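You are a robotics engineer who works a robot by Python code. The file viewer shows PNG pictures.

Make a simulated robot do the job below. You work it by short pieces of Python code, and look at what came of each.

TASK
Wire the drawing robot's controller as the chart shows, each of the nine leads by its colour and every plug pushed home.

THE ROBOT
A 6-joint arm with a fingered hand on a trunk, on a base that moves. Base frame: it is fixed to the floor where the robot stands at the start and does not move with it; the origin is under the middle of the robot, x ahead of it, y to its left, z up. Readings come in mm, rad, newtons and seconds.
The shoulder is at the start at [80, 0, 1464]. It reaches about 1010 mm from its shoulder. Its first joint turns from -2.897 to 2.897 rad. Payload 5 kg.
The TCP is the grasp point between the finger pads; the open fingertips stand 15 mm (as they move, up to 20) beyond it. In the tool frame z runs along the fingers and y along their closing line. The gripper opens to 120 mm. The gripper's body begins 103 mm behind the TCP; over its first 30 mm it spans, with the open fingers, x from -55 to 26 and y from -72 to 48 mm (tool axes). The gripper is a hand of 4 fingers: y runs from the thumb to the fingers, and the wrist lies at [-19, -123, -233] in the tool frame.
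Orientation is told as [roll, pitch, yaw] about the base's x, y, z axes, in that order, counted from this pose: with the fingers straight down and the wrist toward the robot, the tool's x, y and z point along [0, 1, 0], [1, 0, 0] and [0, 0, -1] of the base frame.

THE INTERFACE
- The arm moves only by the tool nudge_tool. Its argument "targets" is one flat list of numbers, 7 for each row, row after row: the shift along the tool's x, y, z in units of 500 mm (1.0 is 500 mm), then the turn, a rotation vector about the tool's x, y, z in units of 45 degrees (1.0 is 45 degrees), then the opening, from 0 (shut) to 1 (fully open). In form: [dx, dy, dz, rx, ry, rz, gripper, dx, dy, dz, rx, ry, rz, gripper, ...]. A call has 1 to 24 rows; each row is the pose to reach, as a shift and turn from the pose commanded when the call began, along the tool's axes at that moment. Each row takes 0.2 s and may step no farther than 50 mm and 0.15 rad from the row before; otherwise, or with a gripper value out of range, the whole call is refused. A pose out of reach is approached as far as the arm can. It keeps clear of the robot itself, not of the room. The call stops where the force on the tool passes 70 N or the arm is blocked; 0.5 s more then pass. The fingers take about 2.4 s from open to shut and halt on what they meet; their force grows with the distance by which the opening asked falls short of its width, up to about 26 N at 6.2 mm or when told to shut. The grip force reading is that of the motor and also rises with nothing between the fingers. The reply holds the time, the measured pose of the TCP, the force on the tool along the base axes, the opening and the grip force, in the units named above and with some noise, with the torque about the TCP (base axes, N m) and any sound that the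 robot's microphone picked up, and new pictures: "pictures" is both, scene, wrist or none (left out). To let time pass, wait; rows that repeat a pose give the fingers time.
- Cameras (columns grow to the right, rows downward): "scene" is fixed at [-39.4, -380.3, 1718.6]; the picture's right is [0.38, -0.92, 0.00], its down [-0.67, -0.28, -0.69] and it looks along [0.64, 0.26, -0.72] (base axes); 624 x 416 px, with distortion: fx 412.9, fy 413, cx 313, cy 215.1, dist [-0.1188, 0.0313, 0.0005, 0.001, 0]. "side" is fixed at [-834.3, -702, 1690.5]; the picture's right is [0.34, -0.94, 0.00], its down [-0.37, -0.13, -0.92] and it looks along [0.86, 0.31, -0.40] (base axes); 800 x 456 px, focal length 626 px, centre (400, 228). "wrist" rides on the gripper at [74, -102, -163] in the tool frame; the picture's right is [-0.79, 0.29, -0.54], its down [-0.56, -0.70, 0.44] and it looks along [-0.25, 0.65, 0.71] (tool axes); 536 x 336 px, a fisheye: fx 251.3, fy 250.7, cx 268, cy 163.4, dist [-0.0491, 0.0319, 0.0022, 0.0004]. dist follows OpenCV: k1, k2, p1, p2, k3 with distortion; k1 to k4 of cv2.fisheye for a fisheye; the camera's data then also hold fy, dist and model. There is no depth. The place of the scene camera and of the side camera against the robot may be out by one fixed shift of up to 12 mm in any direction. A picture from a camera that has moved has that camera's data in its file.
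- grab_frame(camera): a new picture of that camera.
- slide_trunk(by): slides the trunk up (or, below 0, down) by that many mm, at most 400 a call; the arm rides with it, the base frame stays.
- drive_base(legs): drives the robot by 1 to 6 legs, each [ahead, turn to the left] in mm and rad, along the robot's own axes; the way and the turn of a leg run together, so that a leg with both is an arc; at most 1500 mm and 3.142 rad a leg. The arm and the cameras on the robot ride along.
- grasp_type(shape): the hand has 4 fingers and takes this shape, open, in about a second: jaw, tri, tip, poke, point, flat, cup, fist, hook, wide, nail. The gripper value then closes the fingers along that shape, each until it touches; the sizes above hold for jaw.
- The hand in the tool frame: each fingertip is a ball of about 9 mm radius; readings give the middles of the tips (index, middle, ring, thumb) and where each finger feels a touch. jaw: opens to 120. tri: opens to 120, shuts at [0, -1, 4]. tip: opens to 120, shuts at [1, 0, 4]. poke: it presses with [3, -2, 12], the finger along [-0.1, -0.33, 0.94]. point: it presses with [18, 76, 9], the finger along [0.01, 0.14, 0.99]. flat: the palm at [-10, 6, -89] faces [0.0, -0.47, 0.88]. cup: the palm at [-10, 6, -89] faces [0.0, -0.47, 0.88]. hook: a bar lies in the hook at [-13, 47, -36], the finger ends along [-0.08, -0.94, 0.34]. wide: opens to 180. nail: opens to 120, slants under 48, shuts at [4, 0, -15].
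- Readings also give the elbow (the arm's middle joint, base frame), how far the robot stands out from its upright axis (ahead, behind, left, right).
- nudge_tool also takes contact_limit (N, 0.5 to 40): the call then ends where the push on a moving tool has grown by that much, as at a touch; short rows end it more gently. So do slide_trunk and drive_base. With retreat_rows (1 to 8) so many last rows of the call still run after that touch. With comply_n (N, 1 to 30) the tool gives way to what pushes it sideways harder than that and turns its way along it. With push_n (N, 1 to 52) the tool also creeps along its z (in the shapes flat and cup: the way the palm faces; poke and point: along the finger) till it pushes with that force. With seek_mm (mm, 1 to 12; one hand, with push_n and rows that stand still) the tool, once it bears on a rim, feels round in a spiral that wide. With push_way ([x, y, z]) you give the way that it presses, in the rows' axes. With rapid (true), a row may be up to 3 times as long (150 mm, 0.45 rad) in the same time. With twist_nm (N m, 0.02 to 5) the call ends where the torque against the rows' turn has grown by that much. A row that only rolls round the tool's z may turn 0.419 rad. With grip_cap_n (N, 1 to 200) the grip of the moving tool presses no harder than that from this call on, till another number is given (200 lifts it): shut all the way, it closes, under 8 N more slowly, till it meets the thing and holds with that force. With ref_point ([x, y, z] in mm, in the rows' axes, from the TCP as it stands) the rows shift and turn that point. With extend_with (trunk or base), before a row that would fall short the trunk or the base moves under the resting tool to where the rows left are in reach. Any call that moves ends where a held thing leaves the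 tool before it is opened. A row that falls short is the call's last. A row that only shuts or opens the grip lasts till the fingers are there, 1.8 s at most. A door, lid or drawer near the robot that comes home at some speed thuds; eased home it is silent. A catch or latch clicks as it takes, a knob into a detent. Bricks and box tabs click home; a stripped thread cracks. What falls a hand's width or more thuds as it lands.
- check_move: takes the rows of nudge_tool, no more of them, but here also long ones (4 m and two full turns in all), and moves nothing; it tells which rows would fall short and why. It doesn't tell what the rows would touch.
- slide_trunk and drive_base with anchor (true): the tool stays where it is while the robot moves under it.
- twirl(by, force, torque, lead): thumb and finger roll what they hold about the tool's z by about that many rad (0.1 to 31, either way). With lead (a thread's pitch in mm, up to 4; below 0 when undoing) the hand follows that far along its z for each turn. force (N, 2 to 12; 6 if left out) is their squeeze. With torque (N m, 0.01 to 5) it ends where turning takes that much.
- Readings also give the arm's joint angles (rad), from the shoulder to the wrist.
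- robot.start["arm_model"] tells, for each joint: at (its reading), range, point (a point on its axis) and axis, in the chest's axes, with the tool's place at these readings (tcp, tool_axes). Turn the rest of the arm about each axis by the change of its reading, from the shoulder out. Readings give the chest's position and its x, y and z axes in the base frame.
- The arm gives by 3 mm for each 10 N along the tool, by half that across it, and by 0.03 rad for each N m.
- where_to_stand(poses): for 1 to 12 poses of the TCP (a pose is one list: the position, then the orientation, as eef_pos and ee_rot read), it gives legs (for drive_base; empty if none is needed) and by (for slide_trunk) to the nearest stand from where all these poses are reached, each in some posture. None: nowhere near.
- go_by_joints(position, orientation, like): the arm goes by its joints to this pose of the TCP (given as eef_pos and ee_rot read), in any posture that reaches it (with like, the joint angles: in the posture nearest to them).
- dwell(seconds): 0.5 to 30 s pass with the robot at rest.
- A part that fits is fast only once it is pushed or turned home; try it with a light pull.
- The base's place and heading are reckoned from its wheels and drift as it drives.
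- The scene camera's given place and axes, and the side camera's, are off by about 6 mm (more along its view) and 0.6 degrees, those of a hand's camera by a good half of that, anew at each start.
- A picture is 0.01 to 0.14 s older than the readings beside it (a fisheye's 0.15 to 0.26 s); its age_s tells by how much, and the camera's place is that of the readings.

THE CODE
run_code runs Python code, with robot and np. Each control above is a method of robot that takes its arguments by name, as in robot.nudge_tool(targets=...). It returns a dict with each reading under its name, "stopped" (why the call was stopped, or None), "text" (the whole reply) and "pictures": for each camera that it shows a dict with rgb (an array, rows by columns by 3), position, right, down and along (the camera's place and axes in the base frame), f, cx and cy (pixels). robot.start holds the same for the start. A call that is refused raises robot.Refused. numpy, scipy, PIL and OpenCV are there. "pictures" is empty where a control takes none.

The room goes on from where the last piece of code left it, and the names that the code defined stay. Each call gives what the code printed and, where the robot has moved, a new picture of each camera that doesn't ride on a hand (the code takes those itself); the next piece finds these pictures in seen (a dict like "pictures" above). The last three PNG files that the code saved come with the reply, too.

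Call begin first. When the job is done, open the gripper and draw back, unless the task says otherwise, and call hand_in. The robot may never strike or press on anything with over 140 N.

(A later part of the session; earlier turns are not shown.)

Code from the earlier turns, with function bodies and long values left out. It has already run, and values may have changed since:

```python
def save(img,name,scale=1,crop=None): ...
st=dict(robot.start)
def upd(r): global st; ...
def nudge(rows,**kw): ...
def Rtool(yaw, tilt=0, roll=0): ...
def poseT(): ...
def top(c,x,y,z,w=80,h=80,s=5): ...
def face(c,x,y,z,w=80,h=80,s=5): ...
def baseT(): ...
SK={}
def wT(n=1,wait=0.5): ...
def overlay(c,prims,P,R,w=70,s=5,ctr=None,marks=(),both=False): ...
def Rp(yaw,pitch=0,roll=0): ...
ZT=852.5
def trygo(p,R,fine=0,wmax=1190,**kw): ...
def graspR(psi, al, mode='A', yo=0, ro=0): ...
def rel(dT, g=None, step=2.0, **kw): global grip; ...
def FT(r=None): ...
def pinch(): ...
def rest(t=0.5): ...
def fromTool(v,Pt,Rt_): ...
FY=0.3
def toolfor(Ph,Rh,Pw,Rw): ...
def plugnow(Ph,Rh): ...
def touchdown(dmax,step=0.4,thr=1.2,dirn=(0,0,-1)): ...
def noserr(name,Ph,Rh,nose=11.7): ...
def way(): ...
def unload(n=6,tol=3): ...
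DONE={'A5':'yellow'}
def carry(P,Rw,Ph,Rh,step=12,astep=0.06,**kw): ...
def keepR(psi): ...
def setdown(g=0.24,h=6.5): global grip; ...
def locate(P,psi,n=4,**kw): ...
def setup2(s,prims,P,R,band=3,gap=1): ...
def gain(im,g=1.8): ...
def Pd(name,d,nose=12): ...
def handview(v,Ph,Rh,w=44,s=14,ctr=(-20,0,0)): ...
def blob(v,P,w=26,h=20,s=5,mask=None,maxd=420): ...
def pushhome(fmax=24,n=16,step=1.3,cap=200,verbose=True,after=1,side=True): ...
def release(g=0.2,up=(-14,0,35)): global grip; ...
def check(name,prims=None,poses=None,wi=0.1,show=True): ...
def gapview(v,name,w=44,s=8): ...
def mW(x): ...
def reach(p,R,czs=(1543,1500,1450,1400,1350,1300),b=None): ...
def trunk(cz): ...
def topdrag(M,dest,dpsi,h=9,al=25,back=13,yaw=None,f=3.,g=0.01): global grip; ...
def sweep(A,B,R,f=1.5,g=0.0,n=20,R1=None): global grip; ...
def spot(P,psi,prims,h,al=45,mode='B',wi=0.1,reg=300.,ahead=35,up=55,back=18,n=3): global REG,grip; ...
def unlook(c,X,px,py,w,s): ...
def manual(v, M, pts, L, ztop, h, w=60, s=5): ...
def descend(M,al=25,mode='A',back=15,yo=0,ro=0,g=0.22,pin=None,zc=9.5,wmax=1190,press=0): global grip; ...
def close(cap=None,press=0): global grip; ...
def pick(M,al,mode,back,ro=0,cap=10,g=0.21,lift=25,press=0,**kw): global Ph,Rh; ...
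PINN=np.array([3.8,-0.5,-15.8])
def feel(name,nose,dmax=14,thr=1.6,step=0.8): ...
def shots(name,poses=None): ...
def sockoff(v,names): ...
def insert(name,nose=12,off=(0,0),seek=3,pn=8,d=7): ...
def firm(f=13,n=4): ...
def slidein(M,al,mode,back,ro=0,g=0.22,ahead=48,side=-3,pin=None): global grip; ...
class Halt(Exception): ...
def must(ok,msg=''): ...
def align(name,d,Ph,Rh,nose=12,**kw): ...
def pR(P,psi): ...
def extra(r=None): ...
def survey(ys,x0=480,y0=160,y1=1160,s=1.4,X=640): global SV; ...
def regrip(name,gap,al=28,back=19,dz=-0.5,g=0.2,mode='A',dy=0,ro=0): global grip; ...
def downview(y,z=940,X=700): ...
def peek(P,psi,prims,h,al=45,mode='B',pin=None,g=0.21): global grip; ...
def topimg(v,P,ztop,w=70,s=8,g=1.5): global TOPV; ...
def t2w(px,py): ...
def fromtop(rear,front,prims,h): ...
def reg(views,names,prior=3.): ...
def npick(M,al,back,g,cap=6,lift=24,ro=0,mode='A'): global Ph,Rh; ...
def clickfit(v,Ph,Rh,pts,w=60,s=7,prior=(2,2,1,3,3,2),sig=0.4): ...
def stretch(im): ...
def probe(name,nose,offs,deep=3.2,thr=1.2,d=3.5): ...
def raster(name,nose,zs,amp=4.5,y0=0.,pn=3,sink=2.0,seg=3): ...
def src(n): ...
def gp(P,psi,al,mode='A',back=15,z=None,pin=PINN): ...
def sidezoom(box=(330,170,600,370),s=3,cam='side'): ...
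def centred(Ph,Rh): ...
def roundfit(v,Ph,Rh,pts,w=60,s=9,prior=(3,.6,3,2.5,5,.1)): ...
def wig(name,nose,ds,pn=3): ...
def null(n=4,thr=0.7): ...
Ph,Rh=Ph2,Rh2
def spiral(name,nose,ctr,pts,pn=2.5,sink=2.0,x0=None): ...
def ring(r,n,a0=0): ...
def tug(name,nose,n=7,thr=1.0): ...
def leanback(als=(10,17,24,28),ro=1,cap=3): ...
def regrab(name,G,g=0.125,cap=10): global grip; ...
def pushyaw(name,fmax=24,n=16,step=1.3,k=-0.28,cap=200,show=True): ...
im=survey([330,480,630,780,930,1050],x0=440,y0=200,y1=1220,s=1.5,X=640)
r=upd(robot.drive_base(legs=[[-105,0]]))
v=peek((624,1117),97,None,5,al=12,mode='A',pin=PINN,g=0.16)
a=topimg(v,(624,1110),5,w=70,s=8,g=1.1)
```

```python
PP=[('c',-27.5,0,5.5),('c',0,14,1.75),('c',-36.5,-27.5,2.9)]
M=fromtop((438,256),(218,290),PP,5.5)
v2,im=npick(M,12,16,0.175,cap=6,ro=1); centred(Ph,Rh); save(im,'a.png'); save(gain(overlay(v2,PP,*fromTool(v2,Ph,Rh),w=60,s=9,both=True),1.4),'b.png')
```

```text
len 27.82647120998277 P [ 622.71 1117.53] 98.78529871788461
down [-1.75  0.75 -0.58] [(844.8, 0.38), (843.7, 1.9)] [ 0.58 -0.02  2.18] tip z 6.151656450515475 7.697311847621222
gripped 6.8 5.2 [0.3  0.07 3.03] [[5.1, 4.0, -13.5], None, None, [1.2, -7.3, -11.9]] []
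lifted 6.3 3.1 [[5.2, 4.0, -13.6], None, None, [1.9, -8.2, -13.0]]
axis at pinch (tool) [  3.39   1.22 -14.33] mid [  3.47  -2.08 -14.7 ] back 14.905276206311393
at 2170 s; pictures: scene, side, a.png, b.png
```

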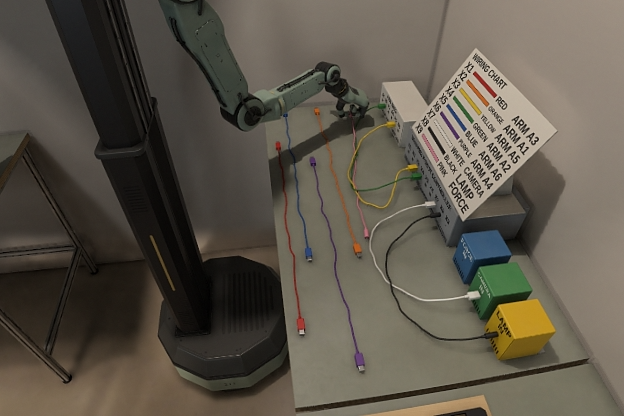

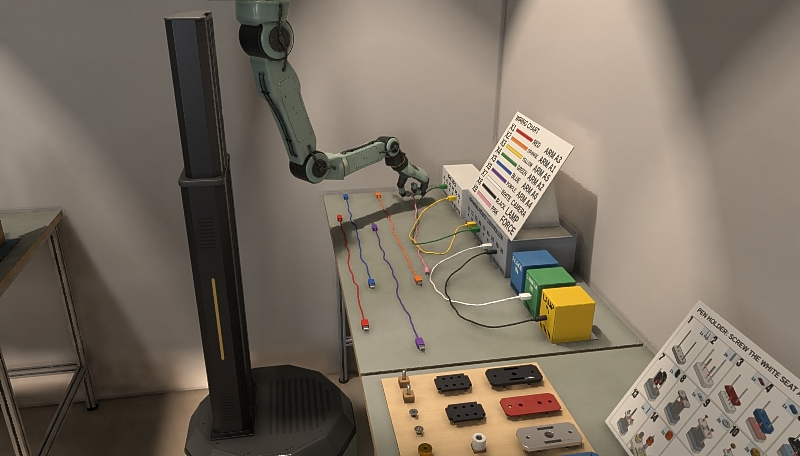

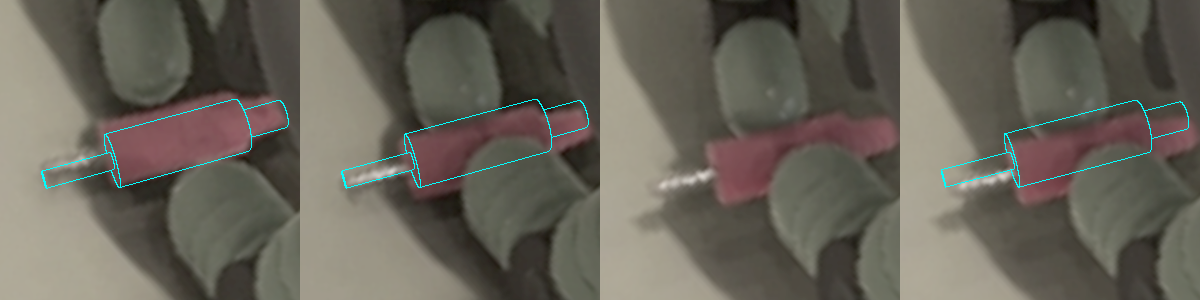

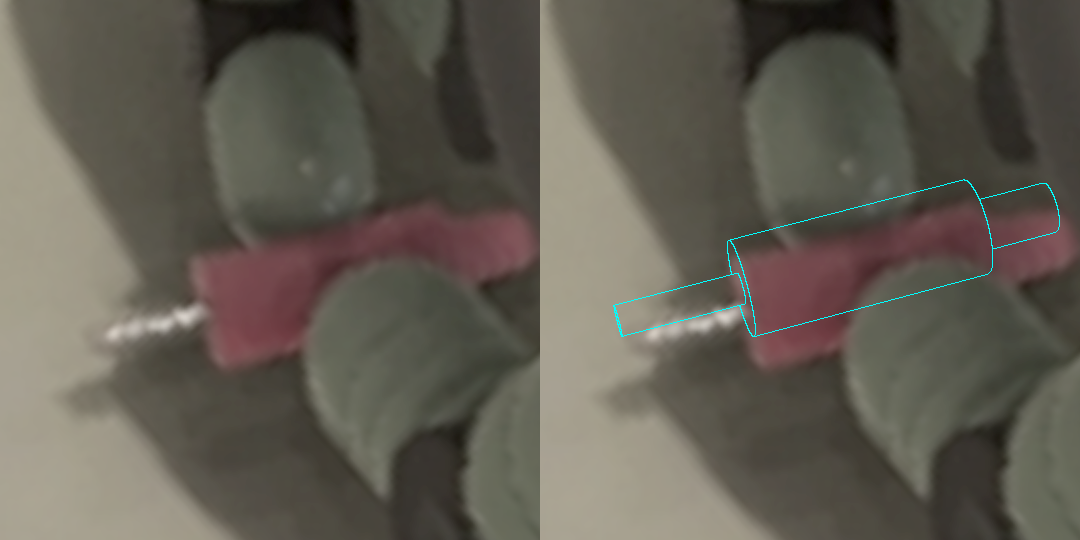

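```python
Ph,Rh=centred(Ph,Rh); ims=[]
for P,h in (([570,1115,ZT+40],105),([500,1090,ZT+60],112),([470,1040,ZT+90],108),([480,960,ZT+120],95)):
    must(carry(P,Rp(h),Ph,Rh,contact_limit=4)); print(FT(),st['finger_gap'],st['gripper_force'])
    ims.append(sidezoom((310,90,480,270),2.5,'scene'))
v=wT(3); save(gain(v['rgb'],1.3),'b.png',scale=2)
save(np.hstack(ims),'a.png')
```

```text
axis at pinch (tool) [  3.39   1.22 -14.33] mid [  3.47  -2.08 -14.7 ] back 14.905276206311393
[-0.44 -0.55  0.5 ] 6.3 2.7
[0.54 0.73 0.3 ] 6.3 3.7
[-0.7 -0.4 -0.3] 6.3 3.2
[-0.11  0.41 -0.1 ] 6.3 3.0
at 2184 s; pictures: scene, side, b.png, a.png
```

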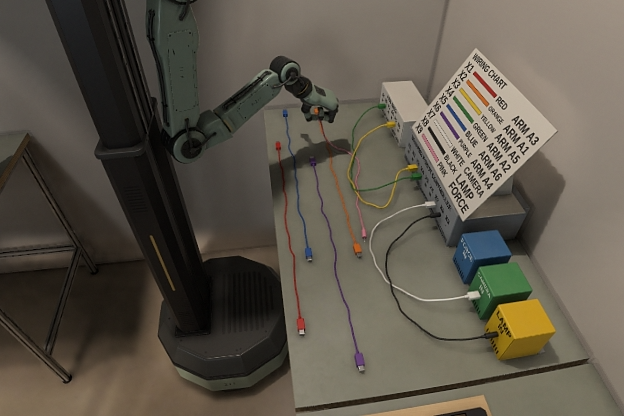

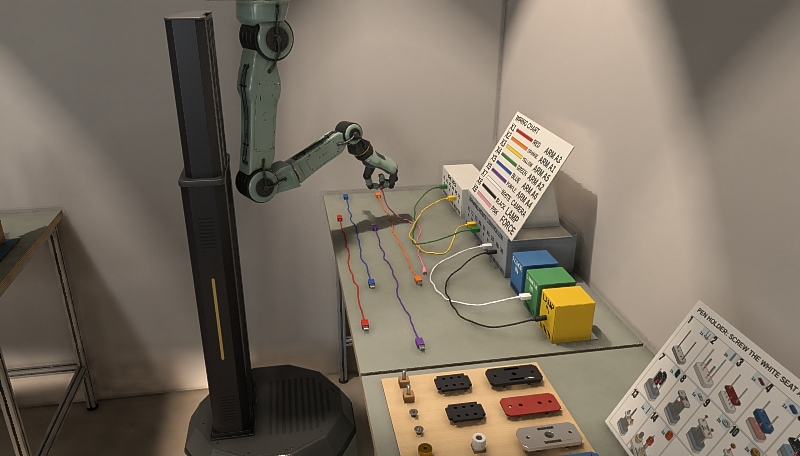

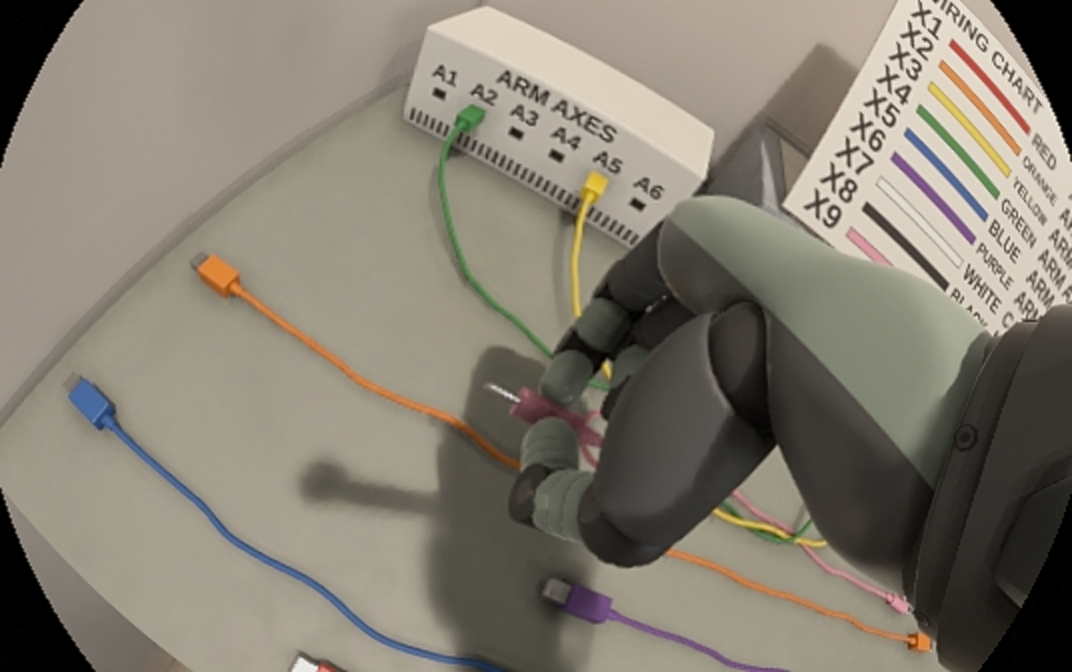

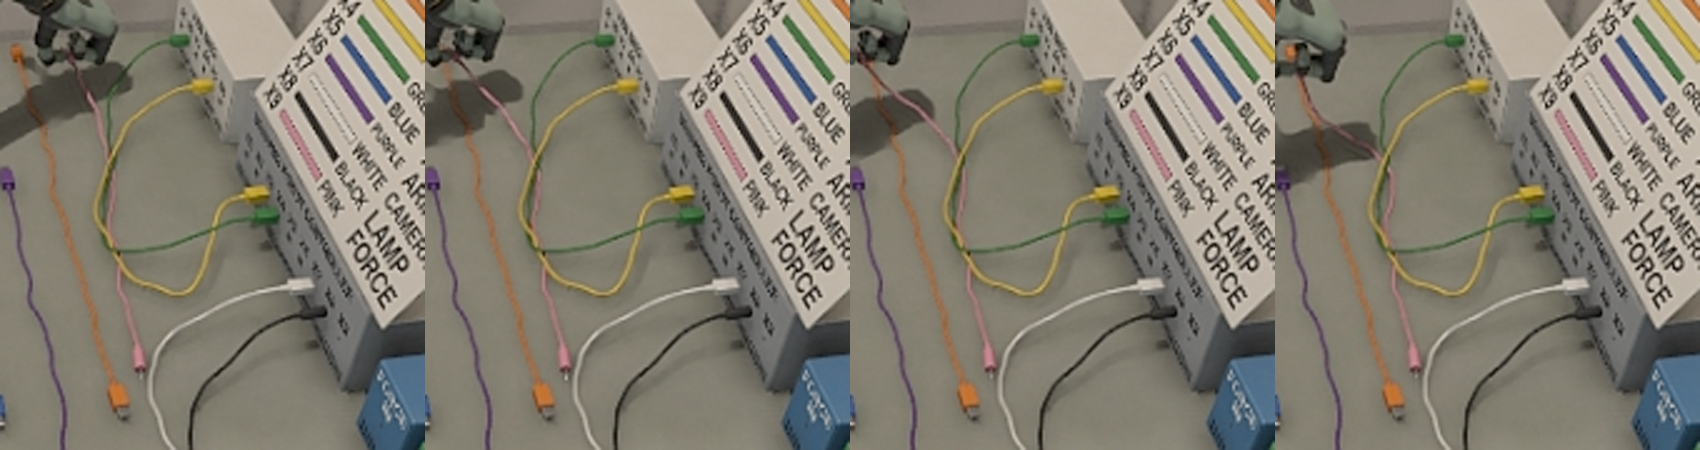

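```python
for P,h in (([470,930,ZT+230],90),([450,900,ZT+280],80),([470,850,ZT+300],60),([500,800,ZT+300],45),([500,750,ZT+300],20),([550,700,ZT+280],20),([430,1000,ZT+200],100),([380,1000,ZT+150],110)):
    p,R=toolfor(Ph,Rh,np.array(P,float),Rp(h)); print(P,h,reach(p,R,czs=(1560,1490)),reach(p,R,czs=(1560,1490),b=(baseT()[0]-120,739,0)))
print(st['text'])
```

```text
[470, 930, 1082.5] 90 ['0.20/ 14', '0.05/ 54'] ['0.46/117', '0.34/154']
[450, 900, 1132.5] 80 ['0.02/  9', '  --  '] ['0.28/112', '0.14/163']
[470, 850, 1152.5] 60 ['  --  ', '  --  '] ['0.26/130', '0.03/185']
[500, 800, 1152.5] 45 ['0.04/ 49', '  --  '] ['0.22/154', '0.02/206']
[500, 750, 1152.5] 20 ['  --  ', '  --  '] ['0.06/175', '  --  ']
[550, 700, 1132.5] 20 ['0.13/ 93', '  --  '] ['0.20/200', '0.04/241']
[430, 1000, 1052.5] 100 ['0.28/ 20', '0.13/ 47'] ['0.52/102', '0.38/130']
[380, 1000, 1002.5] 110 ['0.35/-13', '0.17/  0'] ['0.55/ 60', '0.39/ 79']
time_s: 2183.9
eef_pos: [1061.3, 58.9, 957.4]
ee_rot: [0.206, 0.013, -0.95]
contact_force: [0.2, 0.6, 0.4]
mean force: [-0.06, -0.06, 0.09]
torque: [0.02, 0.01, 0.0]
finger_gap: 6.3
gripper_force: 3.2
shape: nail
fingertips: [[5.3, 11.2, -15.2], [-12.5, -3.8, -64.0], [-33.0, -7.5, -72.1], [1.5, -15.3, -17.0]]
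touch: [[4.9, 5.0, -13.4], -, -, [2.3, -8.3, -13.3]]
joint angles: [-0.511, -0.258, 0.0, 2.225, -0.094, -1.316, 0.483]
elbow: [656.2, 286.6, 1084.9]
trunk travel left (down, up): [-769.0, 71.0]
robot x, y, heading: [669.6, 318.7, -1.045]
stands out: [486.0, 296.0, 338.0, 338.0]
chest position: [670.3, 319.4, 1491.2]
chest axes: [[0.5065, -0.8622, 0.0], [0.8622, 0.5065, 0.0], [0.0, 0.0, 1.0]]
stops so far: 1, the hardest at 71 N
at 2184 s; pictures: none, as the robot has not moved
```

```python
ims=[]
r=upd(robot.slide_trunk(by=60,contact_limit=4)); print(r['stopped'],plugnow(Ph,Rh)[0],FT()); ims.append(sidezoom((270,90,460,270),2.5,'scene'))
r=upd(robot.drive_base(legs=[[-100,0]],contact_limit=4)); print(r['stopped'],baseT(),plugnow(Ph,Rh)[0],FT(),st['finger_gap']); ims.append(sidezoom((270,90,460,270),2.5,'scene'))
must(carry([395,880,ZT+205],Rp(100),Ph,Rh,contact_limit=4)); print(FT(),st['finger_gap']); ims.append(sidezoom((270,90,460,270),2.5,'scene'))
save(np.hstack(ims),'a.png'); v=wT(3); save(gain(v['rgb'],1.3),'b.png',scale=2)
```

```text
None [ 480.41  962.2  1031.02] [0.24 0.21 0.5 ]
None (np.float64(-38.54546583241587), np.float64(739.3450798265733), np.float64(-0.002202252631782642)) [ 379.    961.73 1032.89] [-0.16  0.32  0.5 ] 6.3
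[-0.12 -0.4  -0.2 ] 6.3
at 2199 s; pictures: scene, side, a.png, b.png
```

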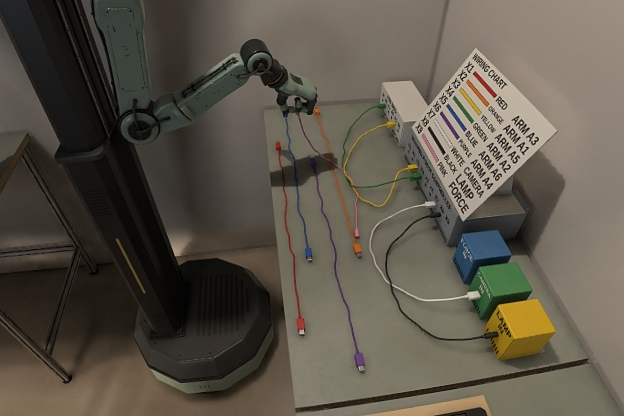

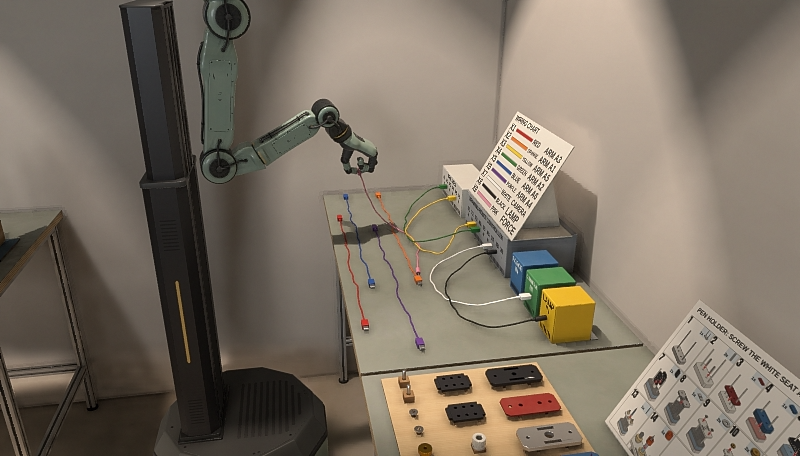

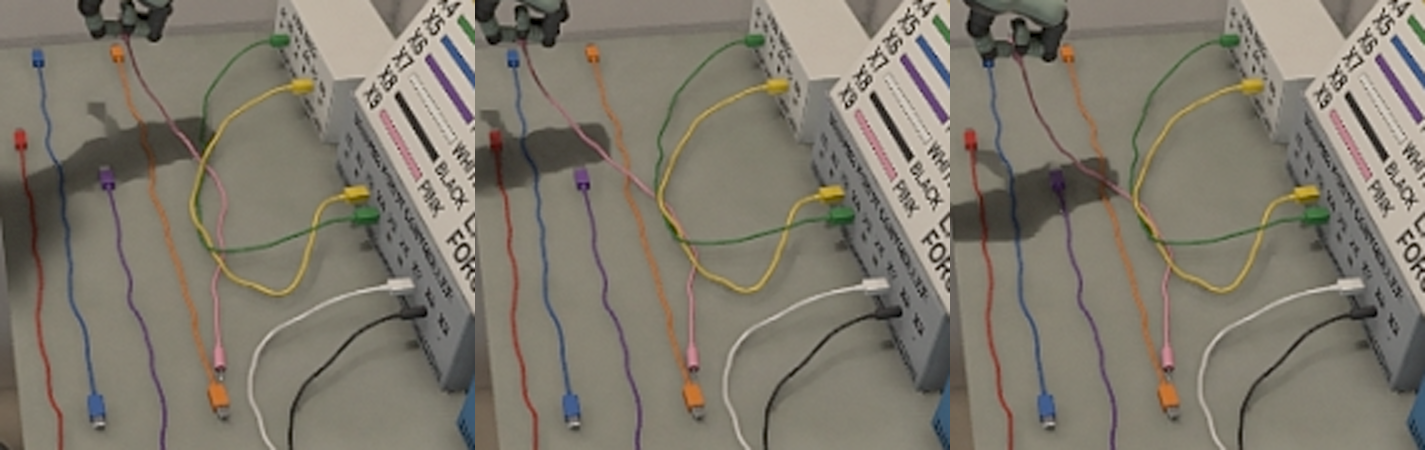

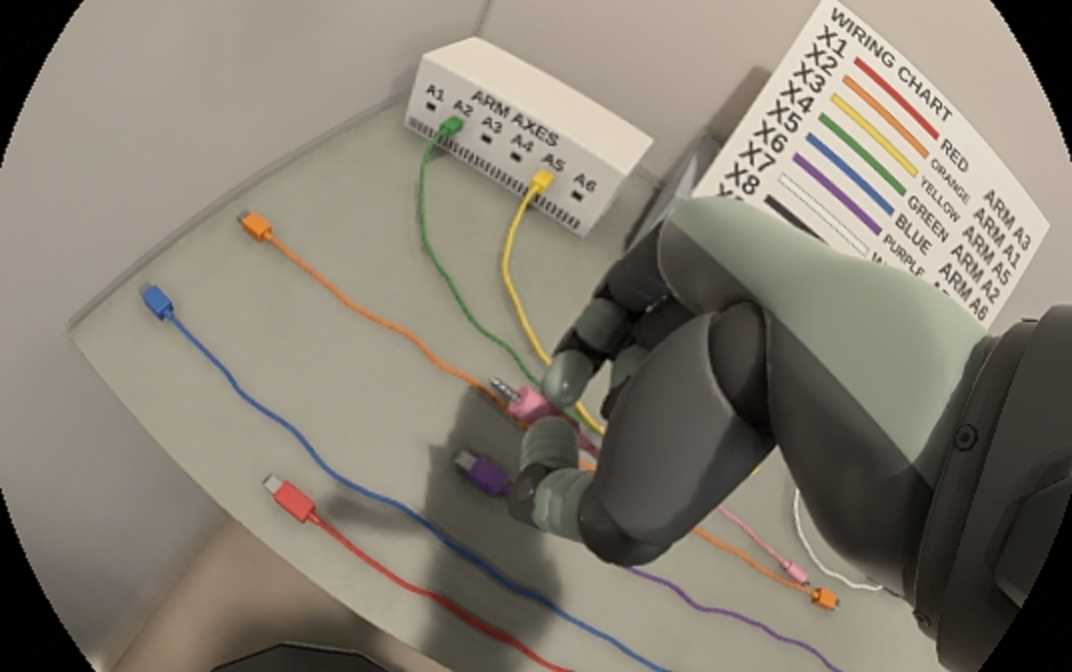

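```python
ims=[]
r=upd(robot.drive_base(legs=[[-90,0]],contact_limit=4)); print(r['stopped'],baseT(),plugnow(Ph,Rh)[0],FT(),st['finger_gap']); ims.append(sidezoom((270,110,460,280),2.5,'scene'))
must(carry([305,800,ZT+205],Rp(100),Ph,Rh,contact_limit=4)); print(FT(),st['finger_gap']); ims.append(sidezoom((270,110,460,280),2.5,'scene'))
save(np.hstack(ims),'a.png'); v=wT(3); save(gain(v['rgb'],1.3),'b.png',scale=2)
```

```text
None (np.float64(-130.67402228930396), np.float64(740.2501130690455), np.float64(0.11238930639438394)) [ 304.69  879.86 1056.8 ] [-0.55 -0.14 -0.4 ] 6.3
[-0.17  0.1   0.2 ] 6.3
at 2206 s; pictures: scene, side, a.png, b.png
```

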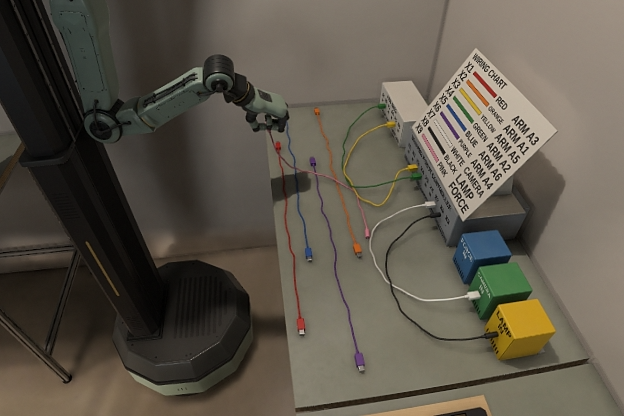

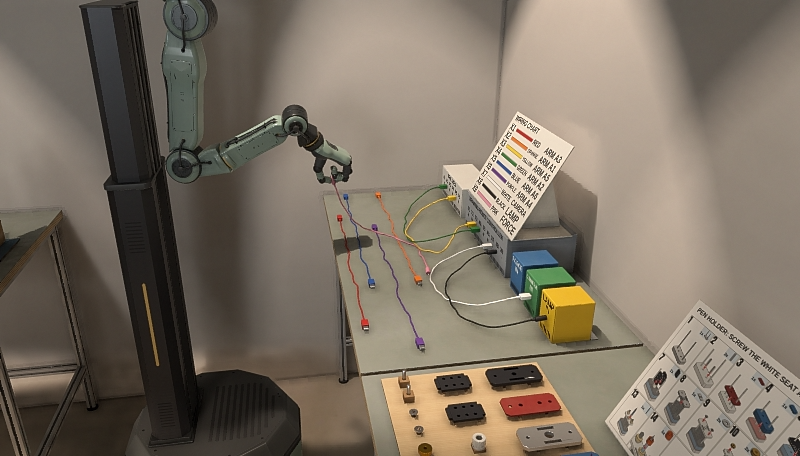

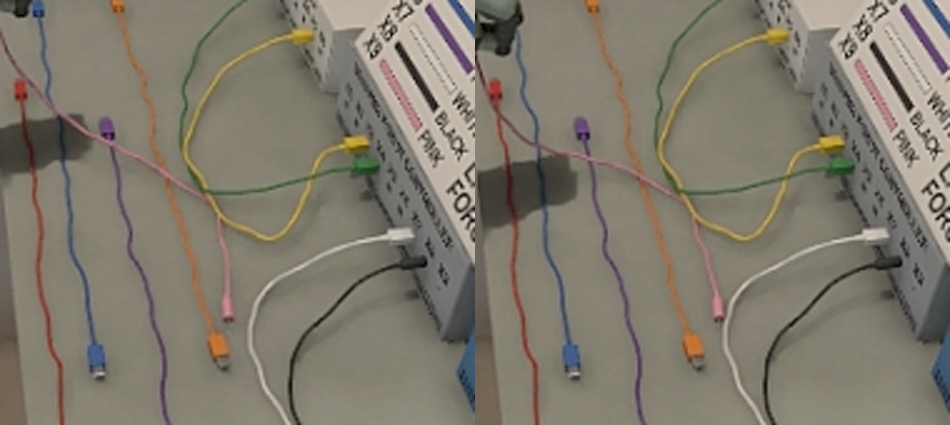

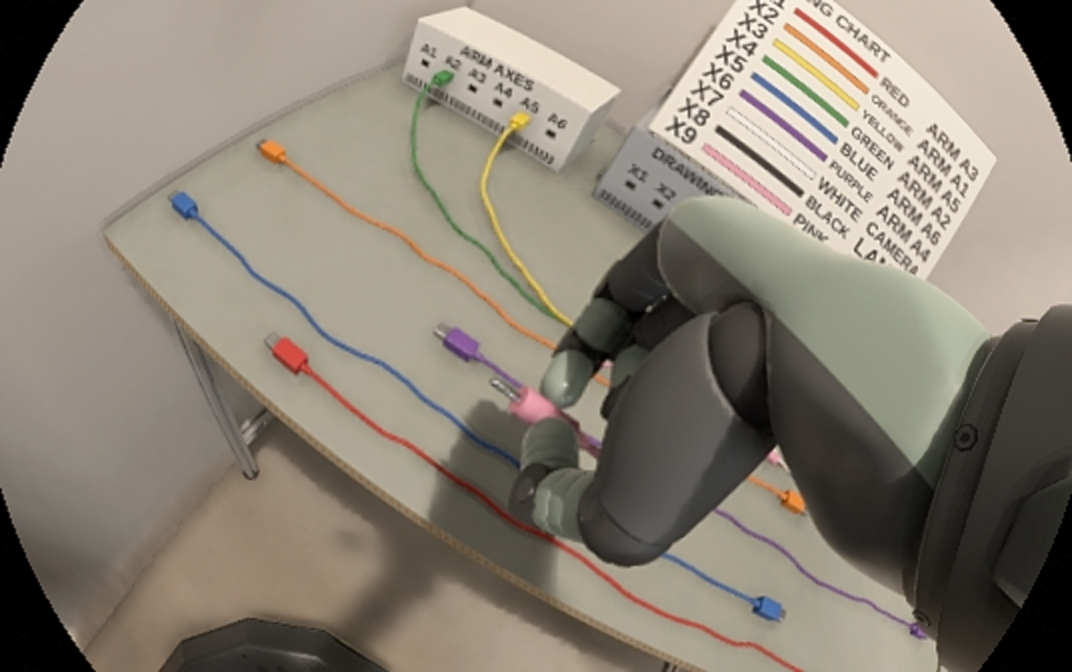

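```python
ims=[]
must(carry([330,730,ZT+205],Rp(80),Ph,Rh,contact_limit=4))
r=upd(robot.drive_base(legs=[[200,0]],contact_limit=4)); print(r['stopped'],baseT(),plugnow(Ph,Rh)[0],FT(),st['finger_gap']); ims.append(sidezoom((300,130,500,300),2.2,'scene'))
must(carry([600,640,ZT+170],Rp(45),Ph,Rh,contact_limit=4)); print(FT(),st['finger_gap']); ims.append(sidezoom((300,130,500,300),2.2,'scene'))
trunk(1480)
must(carry([680,520,ZT+110],Rp(5),Ph,Rh,contact_limit=4)); print(FT(),st['finger_gap']); ims.append(sidezoom((300,130,500,300),2.2,'scene'))
save(np.hstack(ims),'a.png'); v=wT(3); save(gain(v['rgb'],1.3),'b.png',scale=2)
```

```text
None (np.float64(72.24869573923259), np.float64(739.4623898238366), np.float64(0.6280513220121335)) [ 531.06  733.54 1056.09] [-0.07 -0.31 -0.3 ] 6.3
[ 0.33  0.96 -0.3 ] 6.3
trunk 1480.0 None [ 589.6   627.44 1009.1 ]
[ 0.85  0.66 -0.6 ] 6.3
at 2228 s; pictures: scene, side, a.png, b.png
```

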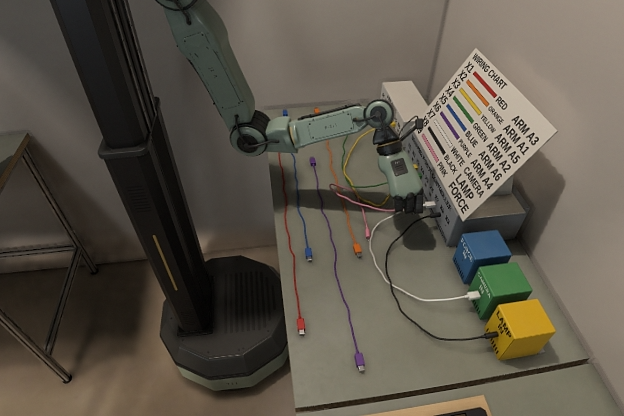

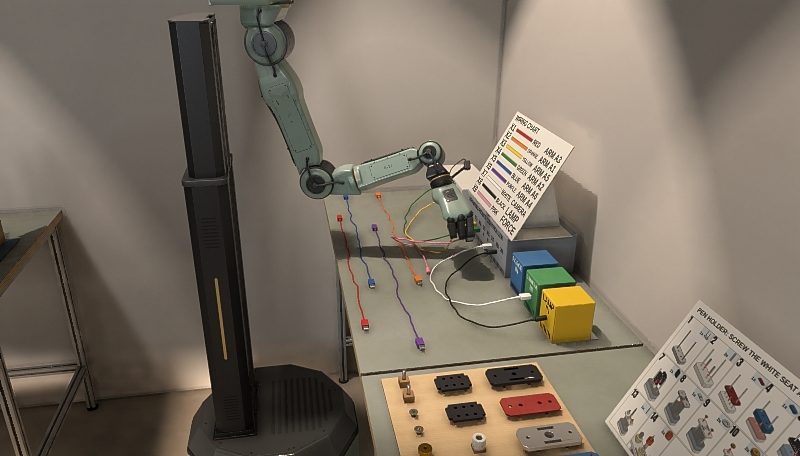

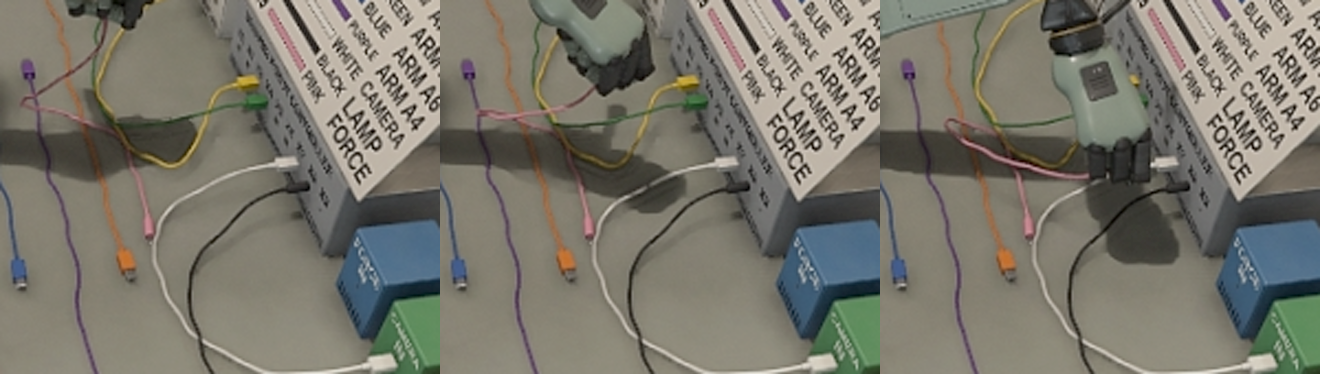

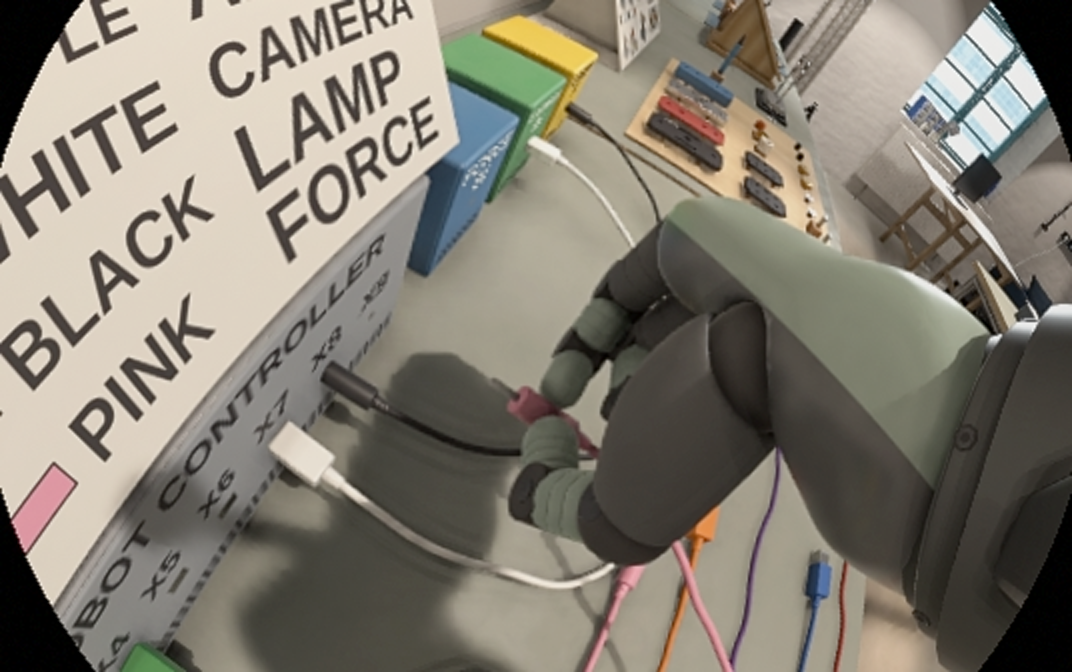

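```python
must(carry([700,415,ZT+75],Rp(-5),Ph,Rh,contact_limit=4)); must(carry([700,412,ZT+22],Rp(-8),Ph,Rh,contact_limit=3))
z=pinch()[2]; rel([0,0,-(z-ZT-12)],step=2,contact_limit=3); log=touchdown(9,0.7,thr=1.8); print(log[-3:],pinch()[2]-ZT,FT(),st['finger_gap'],st['gripper_force'],st.get('touch'))
v0=wT(3); save(gain(overlay(v0,PP,*fromTool(v0,Ph,Rh),w=60,s=9,both=True),1.6),'a.png'); save(gain(v0['rgb'],1.3),'b.png',scale=2)
```

```text
[(847.5, 1.1), (846.6, 0.44), (845.9, 2.04)] 9.362333793342373 [-0.82  0.2   2.26] 5.5 6.4 [[4.0, 4.0, -11.2], None, None, [3.0, -6.6, -12.3]]
at 2242 s; pictures: scene, side, a.png, b.png
```

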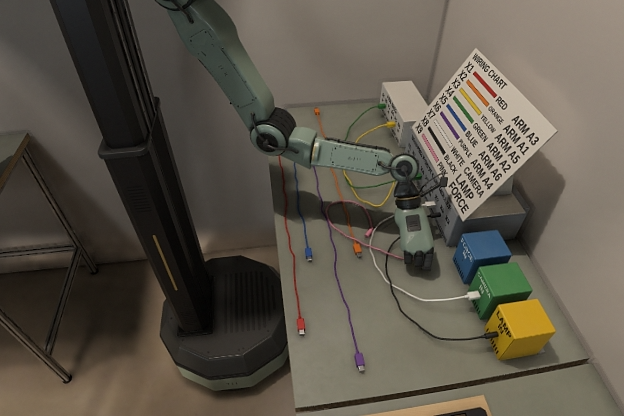

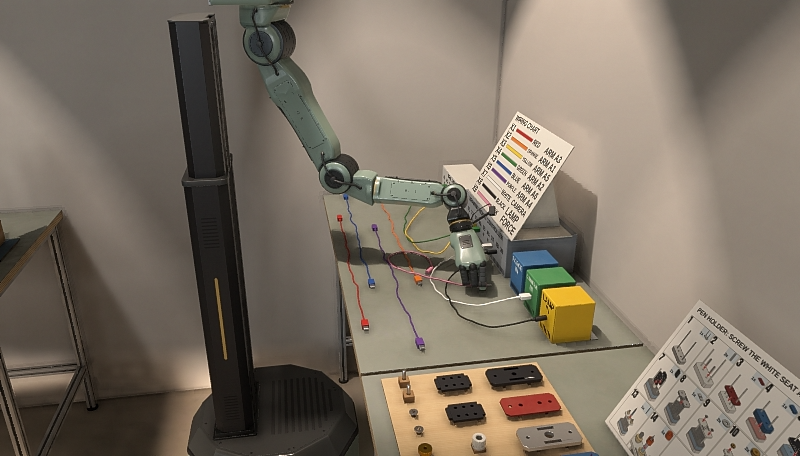

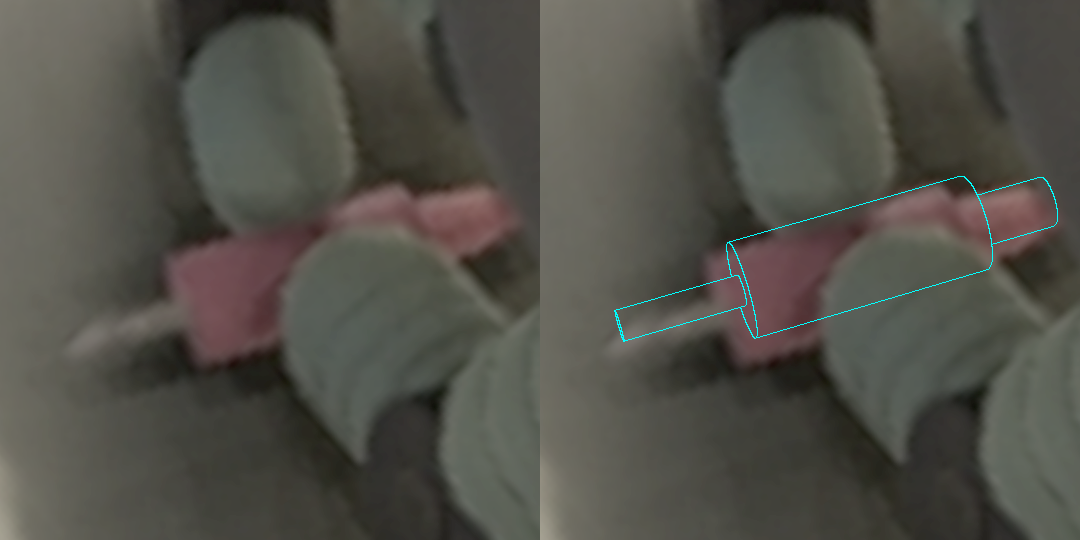

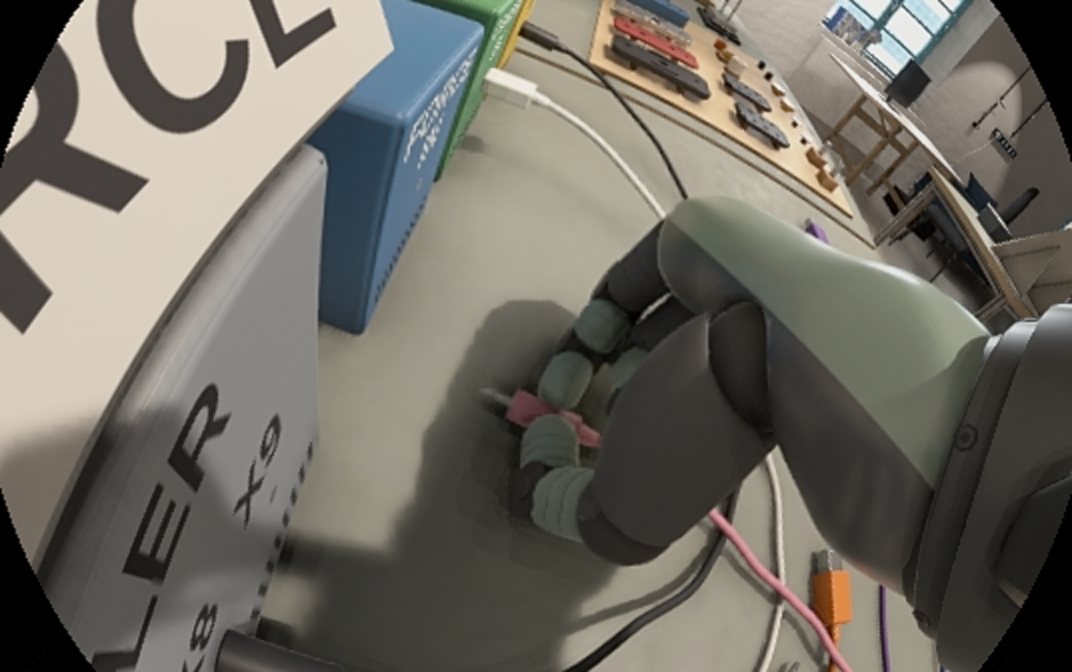

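```python
dn=[float(a) for a in poseT()[1].T@[0,0,-1]]
nudge([[0]*6+[0.]]*10,grip_cap_n=1.5,push_n=4,push_way=dn); rest(); print(pinch()[2]-ZT,FT(),st['finger_gap'],st['gripper_force'],st.get('touch'))
nudge([[0]*6+[0.]]*8,grip_cap_n=6,push_n=3,push_way=dn); rest(); print(pinch()[2]-ZT,FT(),st['finger_gap'],st['gripper_force'],st.get('touch'))
v0=wT(4); P,R=fromTool(v0,Ph,Rh); print(P); save(topimg(v0,(P[0]-8,P[1]),5.5,w=70,s=9,g=1.5),'a.png'); print(sockoff(v0,['X9','FORCE']))
```

```text
10.3419192739766 [-0.44  0.4   4.05] 6.3 1.3 [[4.3, 5.0, -12.8], None, None, [2.0, -7.1, -13.0]]
9.93674224455242 [ 0.04 -0.17  3.06] 5.3 6.0 [[3.1, 3.5, -9.7], None, None, [3.1, -7.9, -11.8]]
[698.99 411.02 860.59]
None
at 2248 s; pictures: scene, side, a.png
```

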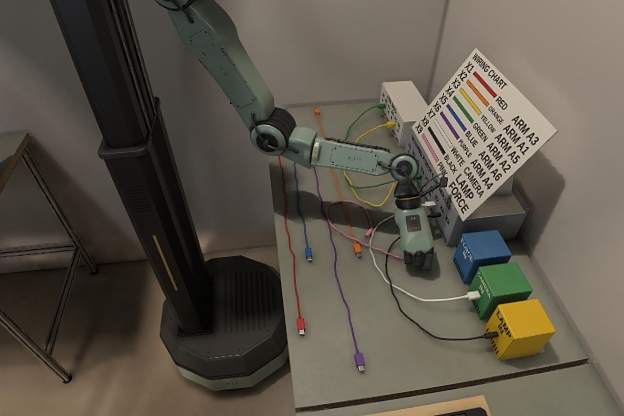

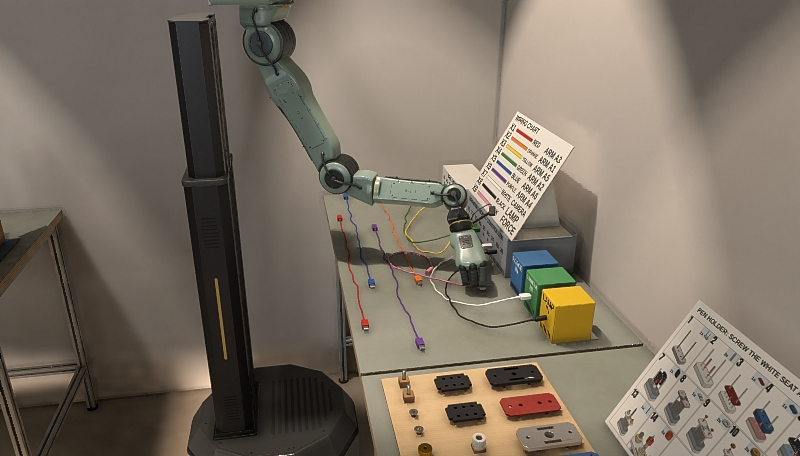

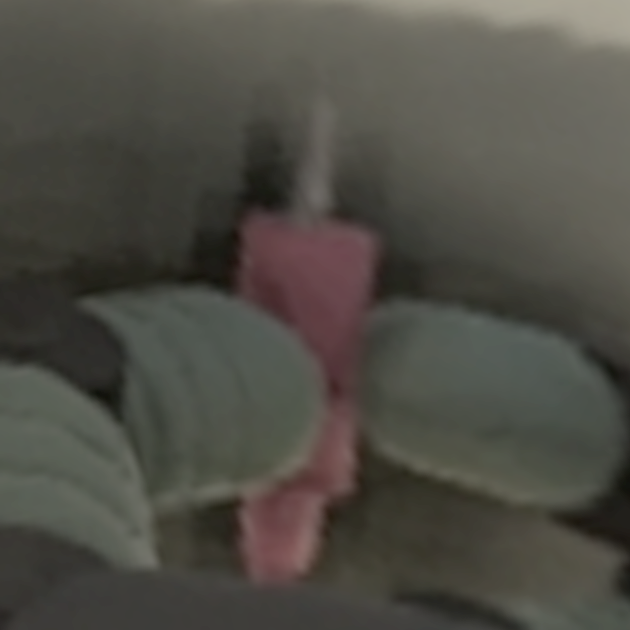

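```python
grip=0.15; nudge([[0]*6+[grip]]*2); rest(); print(FT(),pinch()[2]-ZT)
log=touchdown(4,0.5,thr=1.0) if FT()[2]<2 else None; print(log,FT(),pinch()[2]-ZT)
v0=wT(3); close(cap=5,press=3); v1=wT(4); print(pinch()[2]-ZT)
P,R=fromTool(v1,Ph,Rh); a=topimg(v0,(P[0]-8,P[1]),7,w=70,s=8,g=1.5); b=topimg(v1,(P[0]-8,P[1]),7,w=70,s=8,g=1.5); save(np.hstack([a,b]),'a.png')
```

```text
[-0.3  -0.37  0.29] 7.732751035424258
[(843.7, 0.94), (843.5, 2.3)] [0.27 0.27 2.36] 7.2065680287071245
gripped 7.4 4.4 [-0.01 -0.1   2.44] [[3.7, 6.8, -11.1], None, None, [2.1, -7.8, -13.3]] []
8.954976860887314
at 2256 s; pictures: scene, side, a.png
```

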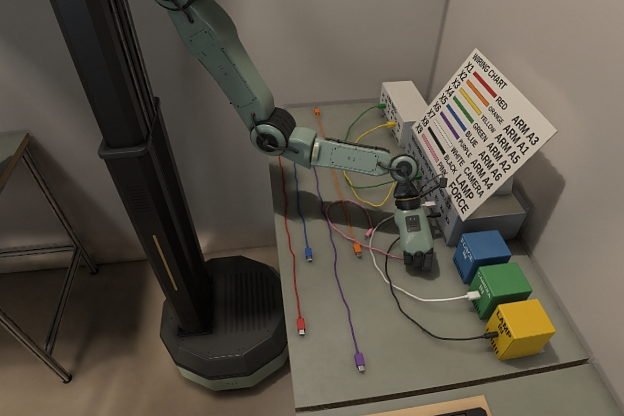

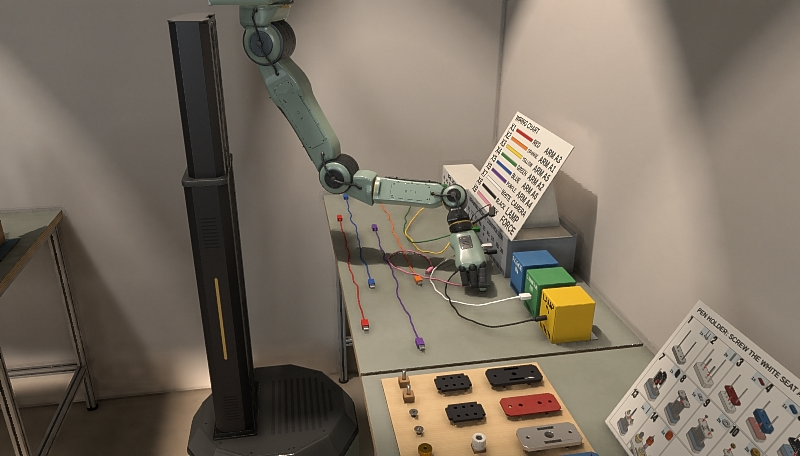

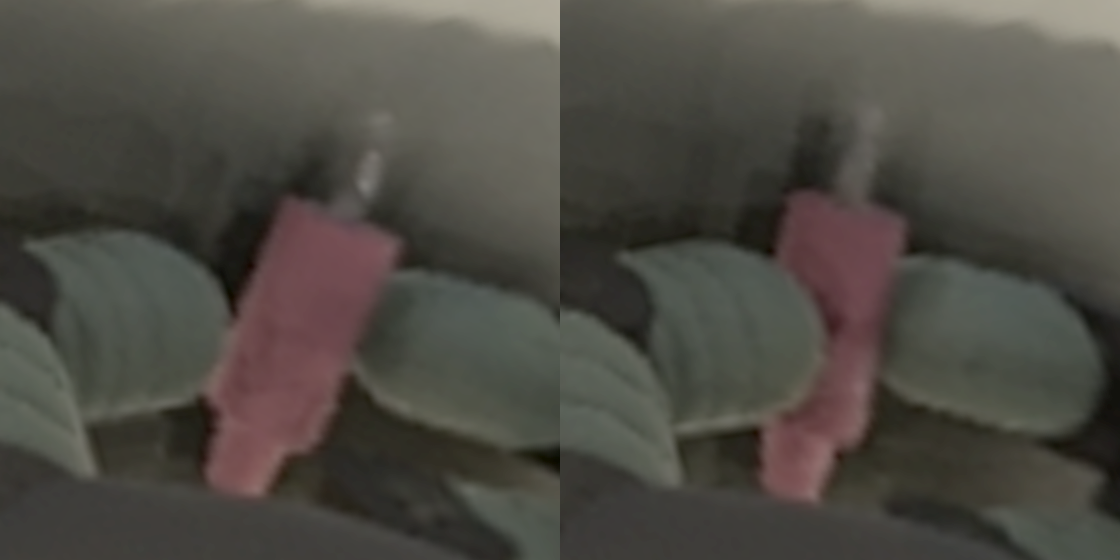

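```python
rel([0,0,24],step=8); rest(); print(st['finger_gap'],st['gripper_force'],st.get('touch'))
must(carry([705,455,ZT+48],Rp(0,0,10),Ph,Rh,contact_limit=4)); v=wT(4); o=sockoff(v,['X9','FORCE'])
save(gain(v['rgb'],1.3),'b.png',scale=2); save(gain(face(v,SK['X9'][0],SK['X9'][1],SK['X9'][2]+8,60,40,10),1.2),'c.png')
must(carry(Pd('X9',22,14),Rp(FY,0,20),Ph,Rh,contact_limit=4)); rest(); print(FT(),st['finger_gap'],st['gripper_force'],st.get('touch'))
v=wT(5); save(gain(overlay(v,PP,*fromTool(v,Ph,Rh),w=60,s=9,both=True,marks=[SK['X9']]),1.8),'a.png')
```

```text
8.2 2.9 [[4.8, 5.0, -12.1], None, None, [1.3, -6.4, -13.8]]
[-0.1  -0.33 -0.13] 8.2 3.0 [[6.0, 4.8, -13.1], None, None, [2.9, -6.7, -14.3]]
at 2264 s; pictures: scene, side, b.png, c.png, a.png
```

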